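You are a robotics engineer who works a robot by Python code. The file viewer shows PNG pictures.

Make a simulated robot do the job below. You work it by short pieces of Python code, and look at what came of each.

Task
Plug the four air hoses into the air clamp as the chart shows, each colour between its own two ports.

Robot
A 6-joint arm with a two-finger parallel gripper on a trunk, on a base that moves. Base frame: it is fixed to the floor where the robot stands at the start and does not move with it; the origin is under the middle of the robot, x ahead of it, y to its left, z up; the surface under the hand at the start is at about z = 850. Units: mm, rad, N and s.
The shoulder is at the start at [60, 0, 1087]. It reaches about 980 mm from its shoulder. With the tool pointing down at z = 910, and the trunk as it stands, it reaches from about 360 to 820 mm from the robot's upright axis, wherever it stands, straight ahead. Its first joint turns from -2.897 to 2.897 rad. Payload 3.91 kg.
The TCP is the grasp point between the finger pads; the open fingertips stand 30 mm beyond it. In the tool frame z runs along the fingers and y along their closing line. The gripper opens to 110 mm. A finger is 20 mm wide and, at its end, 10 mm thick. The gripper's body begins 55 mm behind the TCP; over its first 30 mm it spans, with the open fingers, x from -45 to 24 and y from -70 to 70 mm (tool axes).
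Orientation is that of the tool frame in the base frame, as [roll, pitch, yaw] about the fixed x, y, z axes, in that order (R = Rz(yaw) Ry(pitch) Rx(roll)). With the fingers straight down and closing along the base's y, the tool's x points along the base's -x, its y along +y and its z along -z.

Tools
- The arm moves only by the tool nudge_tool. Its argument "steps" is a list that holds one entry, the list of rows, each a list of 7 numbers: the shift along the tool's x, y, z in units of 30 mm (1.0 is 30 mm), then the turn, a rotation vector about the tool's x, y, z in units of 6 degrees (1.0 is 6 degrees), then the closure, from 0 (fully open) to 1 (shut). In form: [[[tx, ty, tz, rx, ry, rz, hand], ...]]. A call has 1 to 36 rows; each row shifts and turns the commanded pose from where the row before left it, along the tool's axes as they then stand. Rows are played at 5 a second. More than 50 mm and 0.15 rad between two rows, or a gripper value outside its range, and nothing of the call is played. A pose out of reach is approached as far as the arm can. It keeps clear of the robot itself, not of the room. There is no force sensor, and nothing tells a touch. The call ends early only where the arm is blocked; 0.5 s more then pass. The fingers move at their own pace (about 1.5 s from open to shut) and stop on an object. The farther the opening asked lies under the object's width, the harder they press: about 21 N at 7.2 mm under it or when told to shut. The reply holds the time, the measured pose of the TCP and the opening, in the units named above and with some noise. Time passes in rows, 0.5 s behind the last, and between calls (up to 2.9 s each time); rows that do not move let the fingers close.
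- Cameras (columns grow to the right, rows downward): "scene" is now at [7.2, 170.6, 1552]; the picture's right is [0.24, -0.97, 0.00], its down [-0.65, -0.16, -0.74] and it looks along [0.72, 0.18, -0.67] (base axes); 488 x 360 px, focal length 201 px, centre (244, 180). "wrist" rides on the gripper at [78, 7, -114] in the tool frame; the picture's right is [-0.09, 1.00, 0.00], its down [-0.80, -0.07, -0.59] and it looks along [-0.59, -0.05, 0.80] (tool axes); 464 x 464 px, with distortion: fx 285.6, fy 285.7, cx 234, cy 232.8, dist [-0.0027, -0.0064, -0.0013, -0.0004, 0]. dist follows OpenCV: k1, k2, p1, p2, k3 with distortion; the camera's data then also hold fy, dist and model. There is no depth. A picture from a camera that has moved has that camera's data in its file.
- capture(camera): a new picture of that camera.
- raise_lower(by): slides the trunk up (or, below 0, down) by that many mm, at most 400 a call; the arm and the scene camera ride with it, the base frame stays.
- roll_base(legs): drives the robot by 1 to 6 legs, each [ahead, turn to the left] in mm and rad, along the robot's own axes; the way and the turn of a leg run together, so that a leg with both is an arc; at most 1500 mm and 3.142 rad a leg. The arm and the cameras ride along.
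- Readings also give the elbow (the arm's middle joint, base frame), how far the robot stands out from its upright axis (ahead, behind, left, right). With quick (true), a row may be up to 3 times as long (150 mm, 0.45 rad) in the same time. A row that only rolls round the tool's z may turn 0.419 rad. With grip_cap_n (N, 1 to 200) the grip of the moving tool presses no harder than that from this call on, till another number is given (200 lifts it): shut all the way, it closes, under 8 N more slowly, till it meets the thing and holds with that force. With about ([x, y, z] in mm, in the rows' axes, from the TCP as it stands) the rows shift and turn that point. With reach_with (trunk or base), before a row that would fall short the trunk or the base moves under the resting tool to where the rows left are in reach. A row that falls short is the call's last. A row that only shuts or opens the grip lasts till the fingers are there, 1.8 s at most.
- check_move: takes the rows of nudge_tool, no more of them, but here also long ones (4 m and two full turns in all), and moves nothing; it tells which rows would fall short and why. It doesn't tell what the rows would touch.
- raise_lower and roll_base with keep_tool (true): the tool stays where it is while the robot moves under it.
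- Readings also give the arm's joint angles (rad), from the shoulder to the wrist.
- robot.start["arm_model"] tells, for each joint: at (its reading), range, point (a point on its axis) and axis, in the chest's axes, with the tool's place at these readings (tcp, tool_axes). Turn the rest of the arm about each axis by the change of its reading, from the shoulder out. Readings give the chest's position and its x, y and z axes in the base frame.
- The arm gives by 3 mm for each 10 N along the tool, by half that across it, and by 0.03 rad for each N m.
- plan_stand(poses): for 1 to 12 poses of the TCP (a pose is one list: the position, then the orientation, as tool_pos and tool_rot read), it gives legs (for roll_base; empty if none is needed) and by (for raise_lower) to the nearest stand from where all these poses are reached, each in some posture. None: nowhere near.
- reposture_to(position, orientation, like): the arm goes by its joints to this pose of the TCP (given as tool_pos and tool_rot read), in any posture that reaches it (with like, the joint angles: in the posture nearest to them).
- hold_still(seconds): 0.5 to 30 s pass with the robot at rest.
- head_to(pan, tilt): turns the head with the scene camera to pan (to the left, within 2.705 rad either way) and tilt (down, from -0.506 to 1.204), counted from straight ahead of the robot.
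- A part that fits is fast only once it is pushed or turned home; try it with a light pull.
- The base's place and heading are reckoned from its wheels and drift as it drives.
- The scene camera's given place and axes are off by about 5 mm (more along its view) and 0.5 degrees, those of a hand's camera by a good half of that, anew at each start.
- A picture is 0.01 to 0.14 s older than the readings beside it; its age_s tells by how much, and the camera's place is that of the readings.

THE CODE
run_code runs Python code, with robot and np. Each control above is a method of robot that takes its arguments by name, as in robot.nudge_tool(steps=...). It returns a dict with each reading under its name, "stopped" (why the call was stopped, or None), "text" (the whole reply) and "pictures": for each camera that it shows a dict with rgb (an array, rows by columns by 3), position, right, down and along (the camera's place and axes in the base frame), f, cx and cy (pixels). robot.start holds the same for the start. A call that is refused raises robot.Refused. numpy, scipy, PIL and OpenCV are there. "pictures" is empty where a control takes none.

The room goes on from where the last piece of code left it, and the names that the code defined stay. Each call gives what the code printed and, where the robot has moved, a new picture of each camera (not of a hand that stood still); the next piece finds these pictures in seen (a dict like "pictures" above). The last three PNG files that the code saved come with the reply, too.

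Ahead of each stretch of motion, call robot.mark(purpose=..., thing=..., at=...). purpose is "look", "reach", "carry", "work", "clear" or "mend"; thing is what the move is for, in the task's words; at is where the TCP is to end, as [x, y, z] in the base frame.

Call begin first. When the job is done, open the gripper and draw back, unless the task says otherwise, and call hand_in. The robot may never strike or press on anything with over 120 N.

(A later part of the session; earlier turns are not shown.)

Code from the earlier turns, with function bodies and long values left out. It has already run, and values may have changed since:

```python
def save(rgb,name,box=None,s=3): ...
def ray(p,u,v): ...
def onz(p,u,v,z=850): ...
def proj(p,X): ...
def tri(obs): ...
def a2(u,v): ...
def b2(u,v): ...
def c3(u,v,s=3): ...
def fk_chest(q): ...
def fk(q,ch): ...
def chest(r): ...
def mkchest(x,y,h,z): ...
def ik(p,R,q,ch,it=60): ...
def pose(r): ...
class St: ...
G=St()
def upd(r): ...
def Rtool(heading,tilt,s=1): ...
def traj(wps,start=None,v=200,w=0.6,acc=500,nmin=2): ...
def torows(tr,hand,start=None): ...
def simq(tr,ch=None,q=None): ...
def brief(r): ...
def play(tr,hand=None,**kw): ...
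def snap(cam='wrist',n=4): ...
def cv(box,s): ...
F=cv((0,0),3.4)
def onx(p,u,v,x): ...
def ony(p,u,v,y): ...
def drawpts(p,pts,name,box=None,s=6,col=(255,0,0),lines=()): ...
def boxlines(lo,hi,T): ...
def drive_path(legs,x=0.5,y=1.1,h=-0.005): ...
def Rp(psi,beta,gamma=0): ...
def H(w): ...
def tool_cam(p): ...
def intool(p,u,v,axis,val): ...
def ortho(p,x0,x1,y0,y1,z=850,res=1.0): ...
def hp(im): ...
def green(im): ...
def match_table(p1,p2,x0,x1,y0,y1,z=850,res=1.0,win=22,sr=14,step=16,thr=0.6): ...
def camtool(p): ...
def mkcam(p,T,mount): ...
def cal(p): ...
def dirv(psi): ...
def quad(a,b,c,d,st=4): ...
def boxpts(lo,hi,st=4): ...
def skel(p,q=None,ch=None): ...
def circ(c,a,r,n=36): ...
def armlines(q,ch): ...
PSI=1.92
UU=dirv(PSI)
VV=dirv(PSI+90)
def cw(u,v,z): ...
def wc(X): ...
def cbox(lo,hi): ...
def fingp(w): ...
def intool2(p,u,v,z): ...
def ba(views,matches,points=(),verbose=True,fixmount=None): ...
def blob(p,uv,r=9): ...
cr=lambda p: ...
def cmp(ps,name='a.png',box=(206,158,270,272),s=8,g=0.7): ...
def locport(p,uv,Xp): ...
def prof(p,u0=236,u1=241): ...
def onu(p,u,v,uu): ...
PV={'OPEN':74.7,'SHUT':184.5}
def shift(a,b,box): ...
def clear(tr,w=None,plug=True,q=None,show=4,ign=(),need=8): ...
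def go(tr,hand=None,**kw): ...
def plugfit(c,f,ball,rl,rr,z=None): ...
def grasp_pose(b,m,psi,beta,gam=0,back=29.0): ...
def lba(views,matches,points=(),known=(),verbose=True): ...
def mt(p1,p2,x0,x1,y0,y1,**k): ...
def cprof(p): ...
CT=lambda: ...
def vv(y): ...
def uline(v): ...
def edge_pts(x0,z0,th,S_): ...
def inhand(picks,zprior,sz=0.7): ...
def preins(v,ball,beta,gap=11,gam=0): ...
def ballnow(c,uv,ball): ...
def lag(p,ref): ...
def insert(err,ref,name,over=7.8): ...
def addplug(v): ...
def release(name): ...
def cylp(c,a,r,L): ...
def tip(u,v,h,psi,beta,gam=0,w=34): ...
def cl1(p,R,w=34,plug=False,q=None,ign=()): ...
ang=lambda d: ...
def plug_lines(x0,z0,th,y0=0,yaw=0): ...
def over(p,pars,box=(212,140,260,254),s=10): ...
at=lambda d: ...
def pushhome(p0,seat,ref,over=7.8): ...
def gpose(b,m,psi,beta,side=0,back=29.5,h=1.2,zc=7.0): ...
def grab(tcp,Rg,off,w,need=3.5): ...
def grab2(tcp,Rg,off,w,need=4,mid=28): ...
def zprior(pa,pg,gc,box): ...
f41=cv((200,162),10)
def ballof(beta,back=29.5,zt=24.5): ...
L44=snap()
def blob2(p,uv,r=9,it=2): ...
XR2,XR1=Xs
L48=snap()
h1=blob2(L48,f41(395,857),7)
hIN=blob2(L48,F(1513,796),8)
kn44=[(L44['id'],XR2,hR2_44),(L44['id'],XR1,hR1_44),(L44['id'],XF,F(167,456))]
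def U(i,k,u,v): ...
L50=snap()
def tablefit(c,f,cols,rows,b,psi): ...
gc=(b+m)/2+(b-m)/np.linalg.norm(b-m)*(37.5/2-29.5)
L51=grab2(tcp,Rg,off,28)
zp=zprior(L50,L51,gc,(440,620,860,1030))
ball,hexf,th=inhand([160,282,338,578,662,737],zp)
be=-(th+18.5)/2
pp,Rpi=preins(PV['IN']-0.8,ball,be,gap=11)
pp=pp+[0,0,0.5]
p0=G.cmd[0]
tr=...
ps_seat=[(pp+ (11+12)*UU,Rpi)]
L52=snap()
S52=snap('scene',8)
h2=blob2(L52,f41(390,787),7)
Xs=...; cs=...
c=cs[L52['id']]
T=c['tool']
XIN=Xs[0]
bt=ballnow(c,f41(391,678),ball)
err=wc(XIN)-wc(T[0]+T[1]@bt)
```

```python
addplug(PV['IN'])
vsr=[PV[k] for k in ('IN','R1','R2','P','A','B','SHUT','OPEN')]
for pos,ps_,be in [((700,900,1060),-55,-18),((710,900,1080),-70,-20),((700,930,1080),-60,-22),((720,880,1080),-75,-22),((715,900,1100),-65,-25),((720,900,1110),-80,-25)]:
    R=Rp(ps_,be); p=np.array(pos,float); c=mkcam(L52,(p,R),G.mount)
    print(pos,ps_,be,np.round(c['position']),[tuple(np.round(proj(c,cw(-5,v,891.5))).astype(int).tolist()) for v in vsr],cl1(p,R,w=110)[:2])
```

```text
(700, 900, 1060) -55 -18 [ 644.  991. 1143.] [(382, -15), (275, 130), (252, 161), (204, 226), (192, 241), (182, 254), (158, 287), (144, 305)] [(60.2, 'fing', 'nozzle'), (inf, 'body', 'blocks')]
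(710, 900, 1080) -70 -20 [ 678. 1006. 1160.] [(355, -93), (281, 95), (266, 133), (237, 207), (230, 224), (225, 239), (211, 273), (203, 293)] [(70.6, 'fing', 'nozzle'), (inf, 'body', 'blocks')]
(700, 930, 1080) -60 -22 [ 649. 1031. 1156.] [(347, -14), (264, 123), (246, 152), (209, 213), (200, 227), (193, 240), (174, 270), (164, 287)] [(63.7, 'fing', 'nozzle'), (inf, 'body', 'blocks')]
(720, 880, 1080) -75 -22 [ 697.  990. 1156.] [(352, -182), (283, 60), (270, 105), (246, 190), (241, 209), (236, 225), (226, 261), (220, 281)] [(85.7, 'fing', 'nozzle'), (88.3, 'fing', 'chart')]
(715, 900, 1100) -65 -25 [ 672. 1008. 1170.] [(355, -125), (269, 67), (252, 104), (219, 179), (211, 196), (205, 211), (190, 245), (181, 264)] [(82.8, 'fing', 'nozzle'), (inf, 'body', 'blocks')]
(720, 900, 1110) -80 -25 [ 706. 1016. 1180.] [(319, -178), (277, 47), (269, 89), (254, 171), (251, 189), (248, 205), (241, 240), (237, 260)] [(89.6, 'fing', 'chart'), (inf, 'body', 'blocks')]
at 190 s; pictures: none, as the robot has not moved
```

```python
pn,t1=release("yellow hose's plug in IN"); Rn=G.cmd[1]
end=np.array([700,925,1090.])
tr=traj([(pn+[-10,0,28],Rp(PSI,be)),(np.array([715,975,1010.]),Rp(-22,-21)),(end,Rp(-62,-24))],start=(pn,Rn),v=180,w=0.6,acc=400)
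clear(t1+tr[:4],w=30,plug=False,ign=[('fing','plugs'),('fing','blocks')],need=12); assert G.ok
clear(tr[4:],w=110,plug=False,need=15); assert G.ok
robot.mark(purpose="clear",thing="yellow hose's plug in IN",at=list(end))
play(t1,hand=[1.0]*(len(t1)-1)+[H(30)]); L53=snap()
hs=[H(30)]*3+list(np.linspace(H(30),0,len(tr)-3))
play(tr,hand=hs)
L54=snap(n=8); save(L54['rgb'],'a.png',(120,20,340,300),5.5); save(L53['rgb'],'b.png',(0,100,464,300),3.4)
S54=snap('scene',8); save(S54['rgb'],'c.png',(140,70,488,270),4.6)
```

```text
n 7 ik 0.0 q6min 0.71 q7 1.01 1.37 [(('body', 'nozzle'), (15.1, 1.0)), (('fing', 'plate'), (24.0, 1.0)), (('wrist', 'nozzle'), (29.0, 1.0)), (('fing', 'nozzle'), (29.0, 4.0))] OK
n 9 ik 0.0 q6min 0.91 q7 1.46 2.09 [(('fing', 'nozzle'), (37.5, 2.0)), (('fing', 'blocks'), (56.8, 0.0)), (('fing', 'plugs'), (73.4, 0.0)), (('body', 'nozzle'), (83.1, 0.0))] OK
t 190.8 pos [756.1 993.8 914.1] w 29.8 stopped None | meas-cmd [-1.33  0.73  1.22] [ 0.2  -0.09  0.07] | q [-0.791, 1.22, 0.0, 0.932, -0.316, 0.792, 1.011] chest [155.9, 450.7, 1178.8]
t 193.7 pos [ 698.5  927.1 1091.5] w 109.8 stopped None | meas-cmd [-1.5  2.1  1.5] [ 0.16 -0.07 -0.02] | q [-0.836, 0.941, 0.0, 1.019, -0.391, 1.367, 2.087] chest [155.9, 450.5, 1178.8]
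at 194 s; pictures: scene, wrist, a.png, b.png, c.png
```

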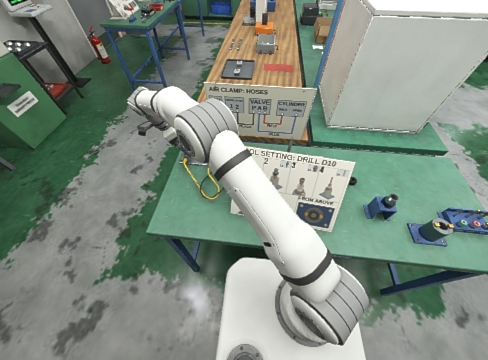

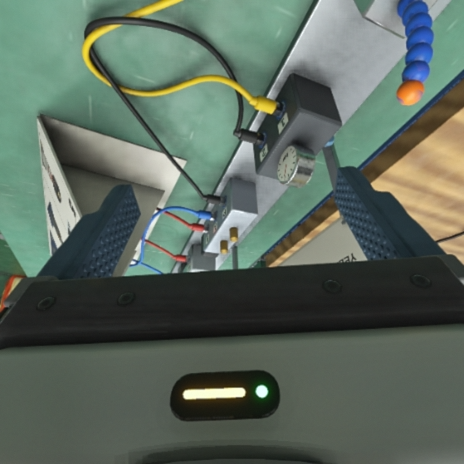

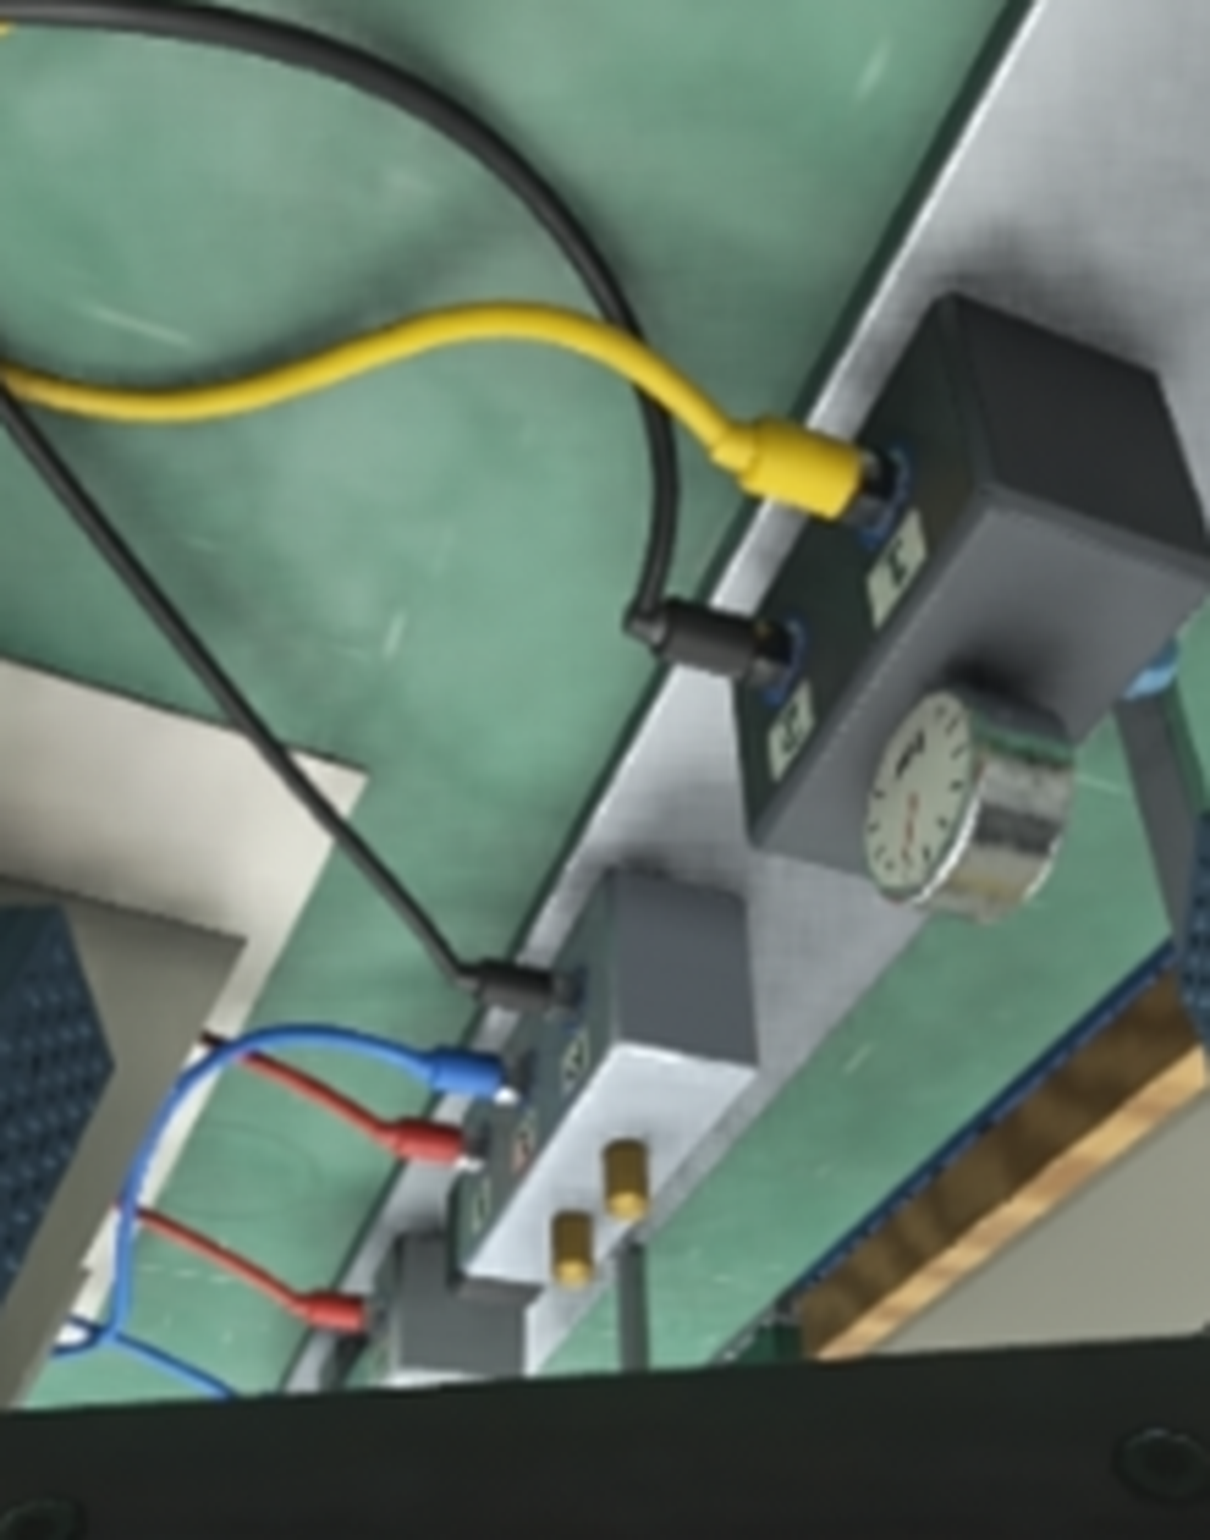

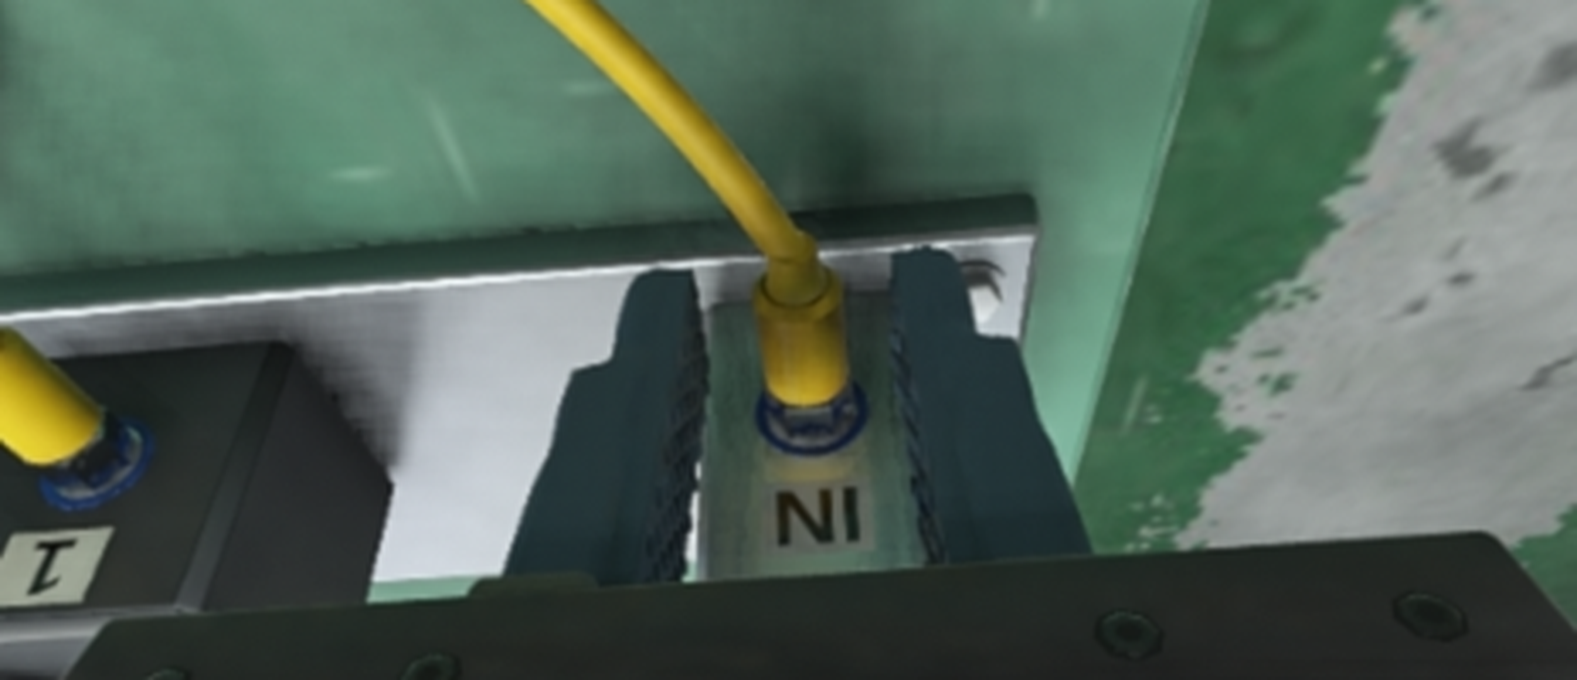

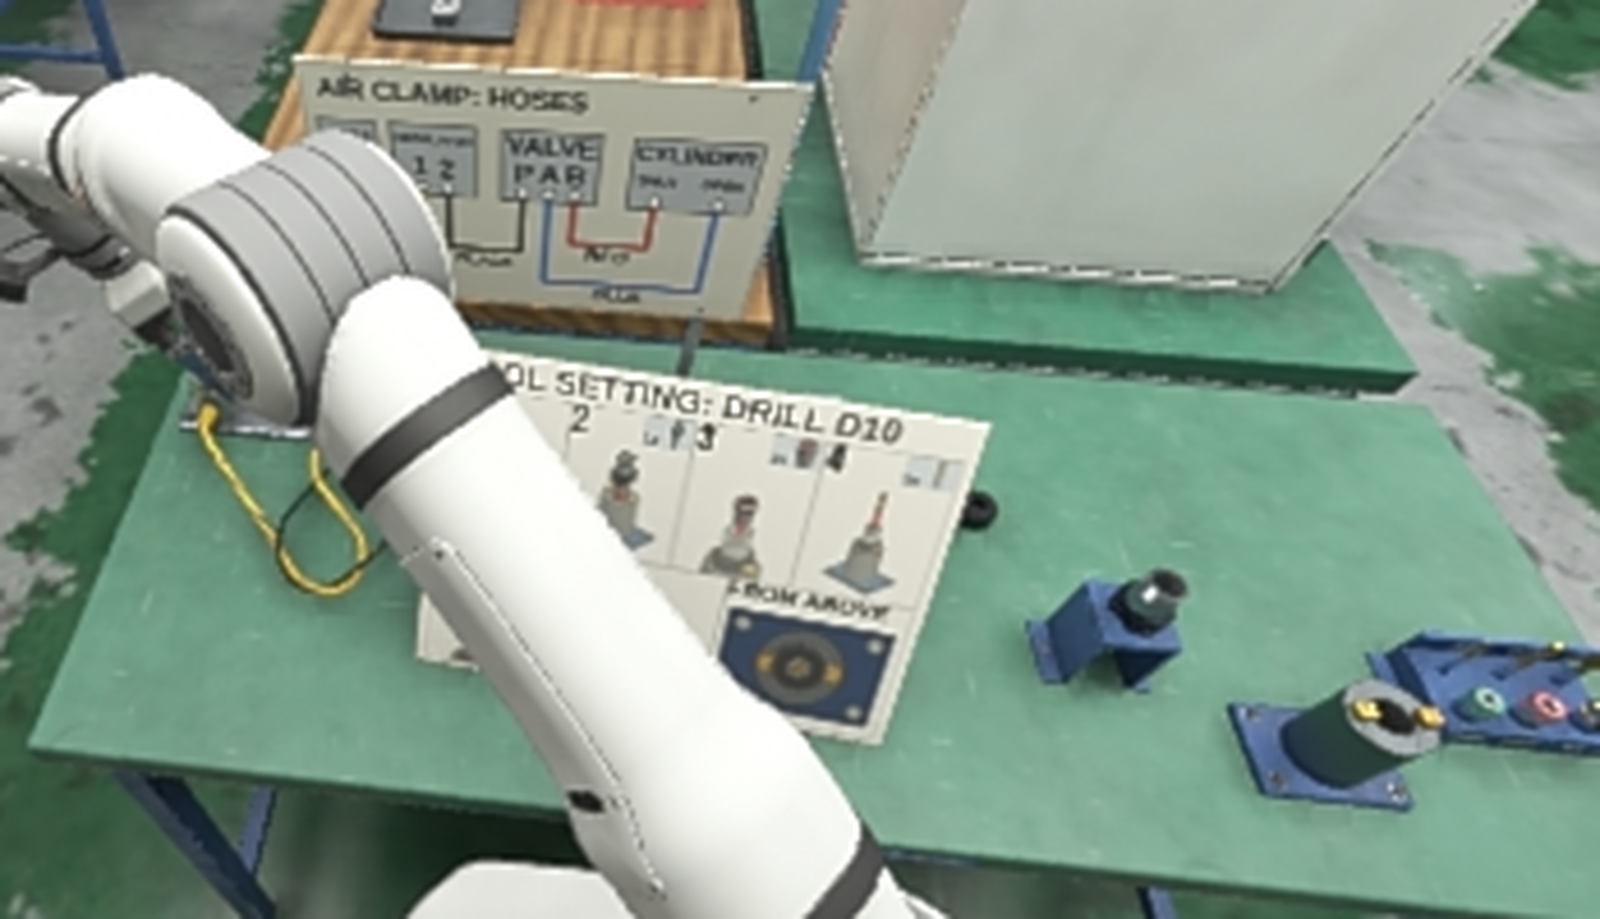

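```python
c=cal(L54); L=[]
for k in ('R1','R2','P','A','B','SHUT'):
    for u in (7.6-8.25,7.6-8.25-19.7):
        a=np.linspace(0,2*np.pi,40); L.append(np.array([cw(u,PV[k]+6.75*np.cos(t),891.6+6.75*np.sin(t)) for t in a]))
drawpts(c,[],'a.png',box=(165,85,295,270),s=8,lines=L)
A=G.pics[3]['rgb']; B=S54['rgb']; box=(140,70,488,280)
save(np.vstack([A[70:280,140:488],B[70:280,140:488]]),'b.png',s=3.6)
```

```text
at 194 s; pictures: a.png, b.png
```

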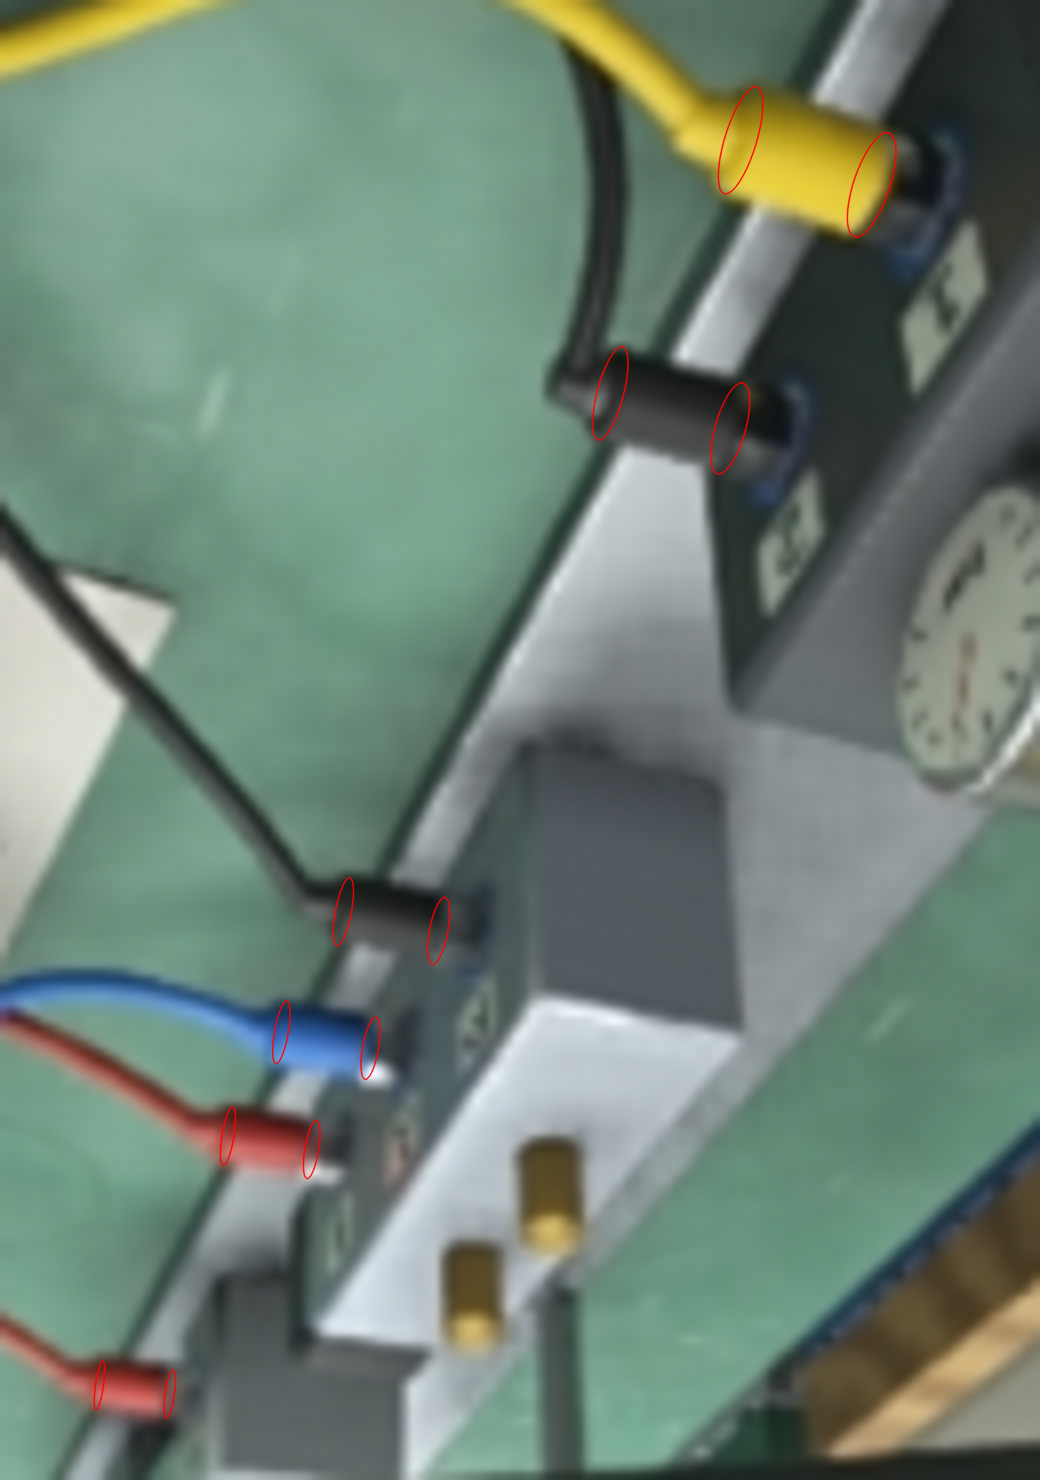

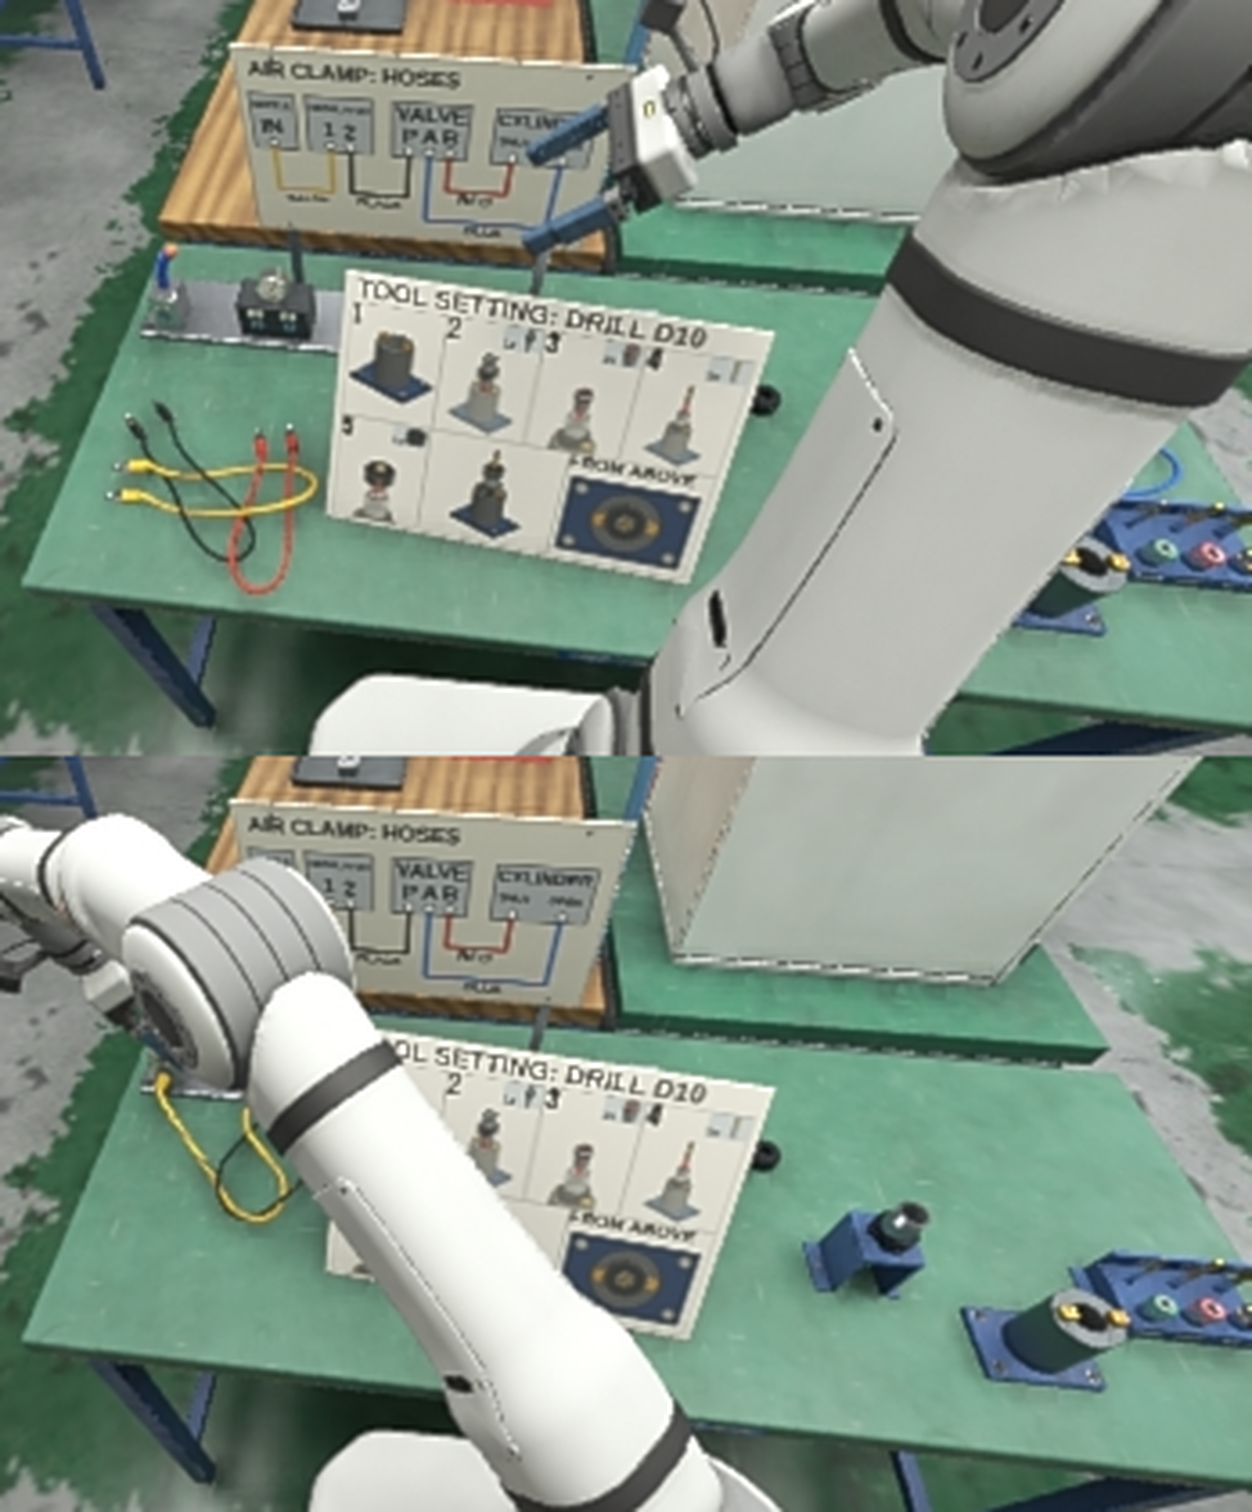

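```python
Xo=cw(-10,PV['OPEN'],891.6); last=[]
for p in G.pics:
    if 'dist' in p:
        c_=cal(p); d=Xo-c_['position']
        if d@c_['along']/np.linalg.norm(d)>0.68:
            uv=proj(c_,Xo)
            if 0<uv[0]<464 and 0<uv[1]<298-uv[0]*0.085: last.append((p['id'],np.round(uv).tolist(),round(float(np.linalg.norm(d)))))
print(last)
L=[np.array([cw(u,PV['OPEN']+6.75*np.cos(t),891.6+6.75*np.sin(t)) for t in np.linspace(0,2*np.pi,40)]) for u in (-0.65,-20.35)]+[np.array([cw(-29.5,PV['OPEN'],891.6),cw(-20,PV['OPEN'],891.6)])]
drawpts(c,[],'a.png',box=(120,235,210,295),s=14,lines=L)
p=G.pics[last[-1][0]] if last[-1][0]!=L54['id'] else G.pics[last[-2][0]]
drawpts(cal(p),[],'b.png',box=(0,0,464,300),s=3.2,lines=L); print(p['id'])
```

```text
[(4, [253.0, 161.0], 432), (10, [347.0, 215.0], 218), (11, [235.0, 233.0], 169), (12, [234.0, 214.0], 164), (13, [236.0, 209.0], 162), (14, [234.0, 205.0], 162), (15, [235.0, 200.0], 160), (16, [234.0, 200.0], 159), (26, [58.0, 245.0], 205), (27, [51.0, 229.0], 201), (28, [42.0, 215.0], 197), (29, [39.0, 216.0], 195), (44, [414.0, 57.0], 253), (47, [251.0, 184.0], 313), (85, [172.0, 276.0], 748)]
47
at 194 s; pictures: a.png, b.png
```

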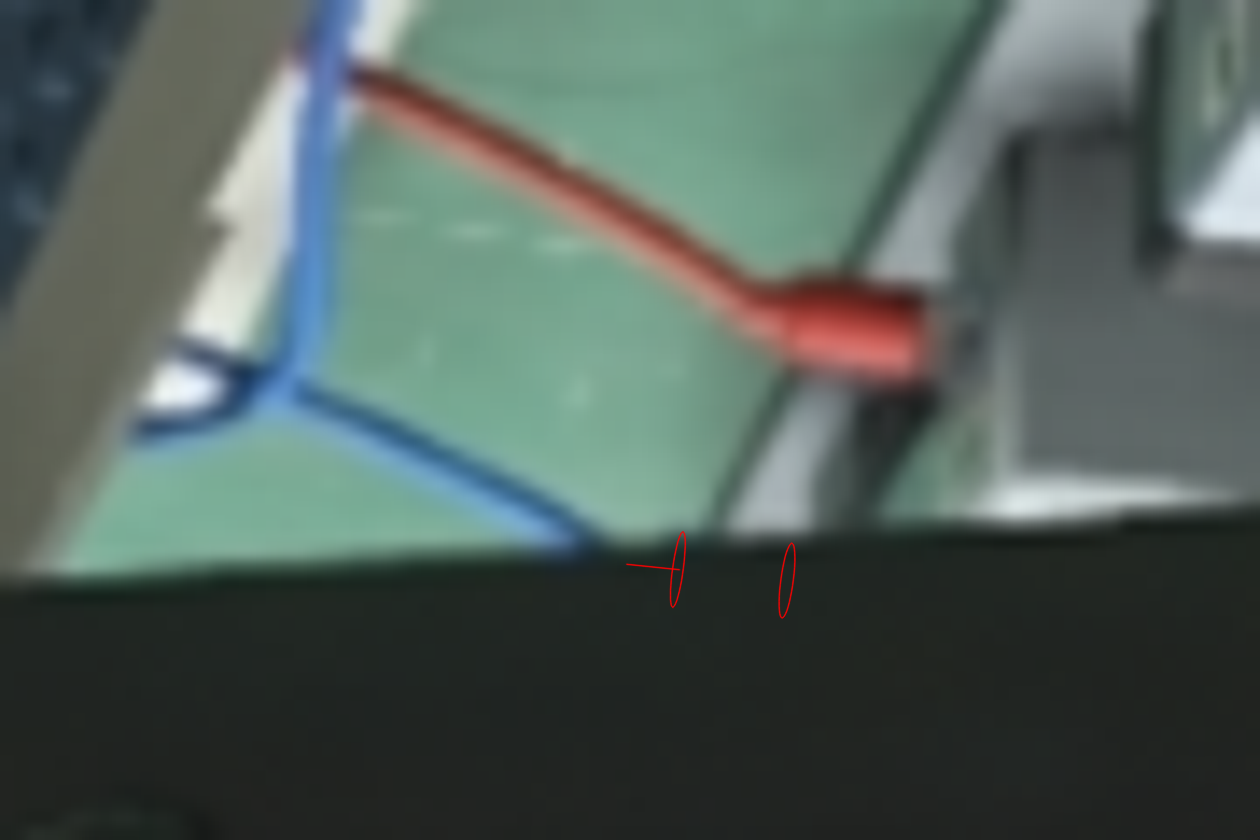

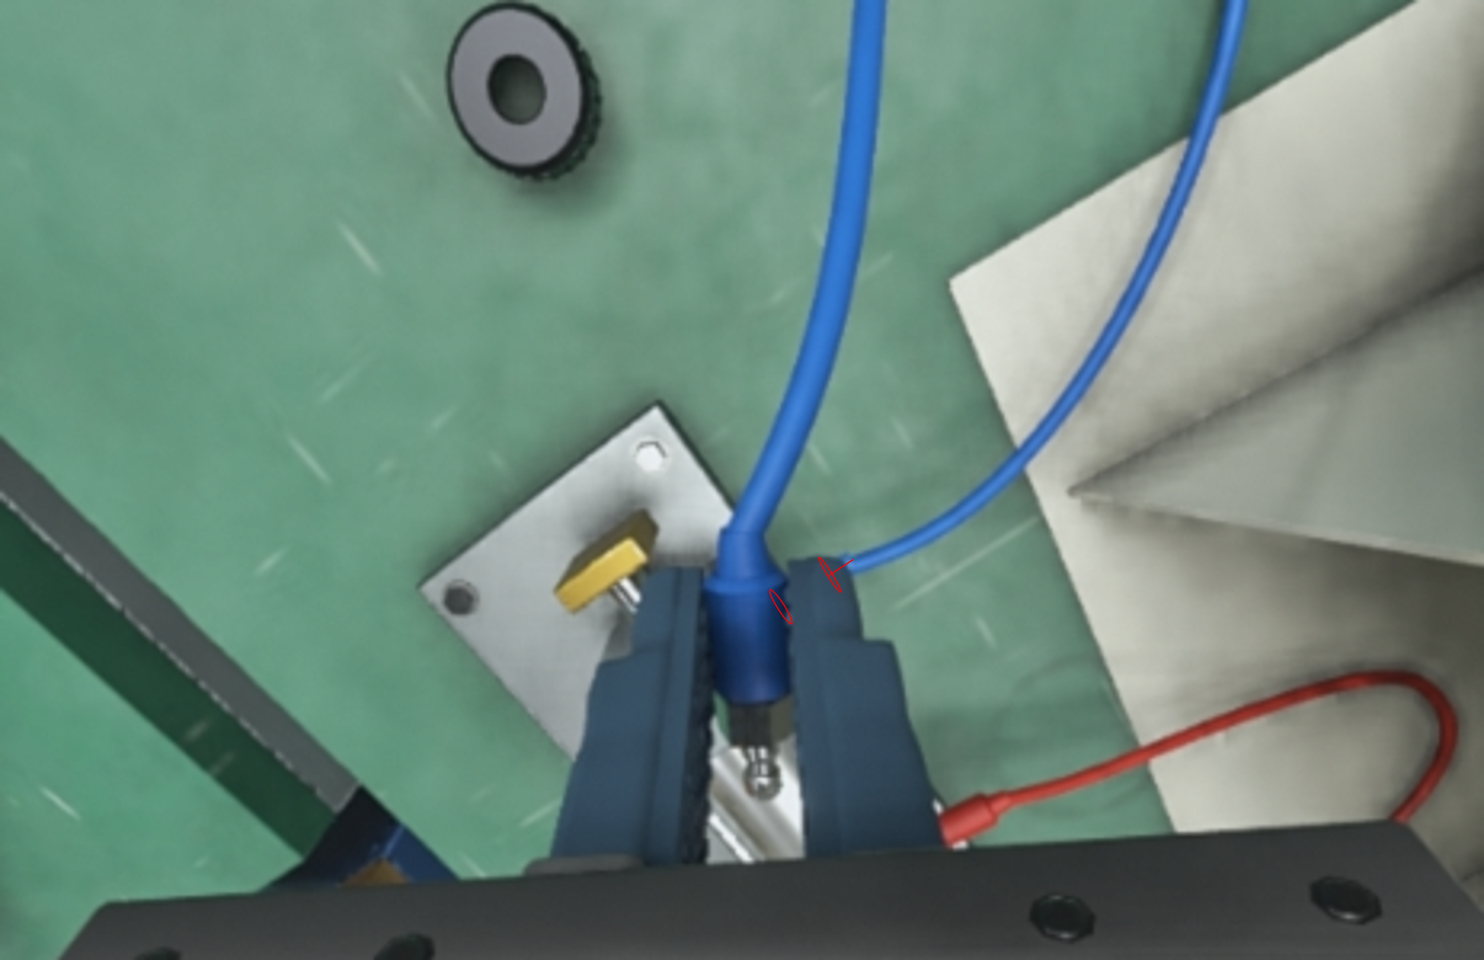

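Request:
hand_in()

```text
Handed in.
```

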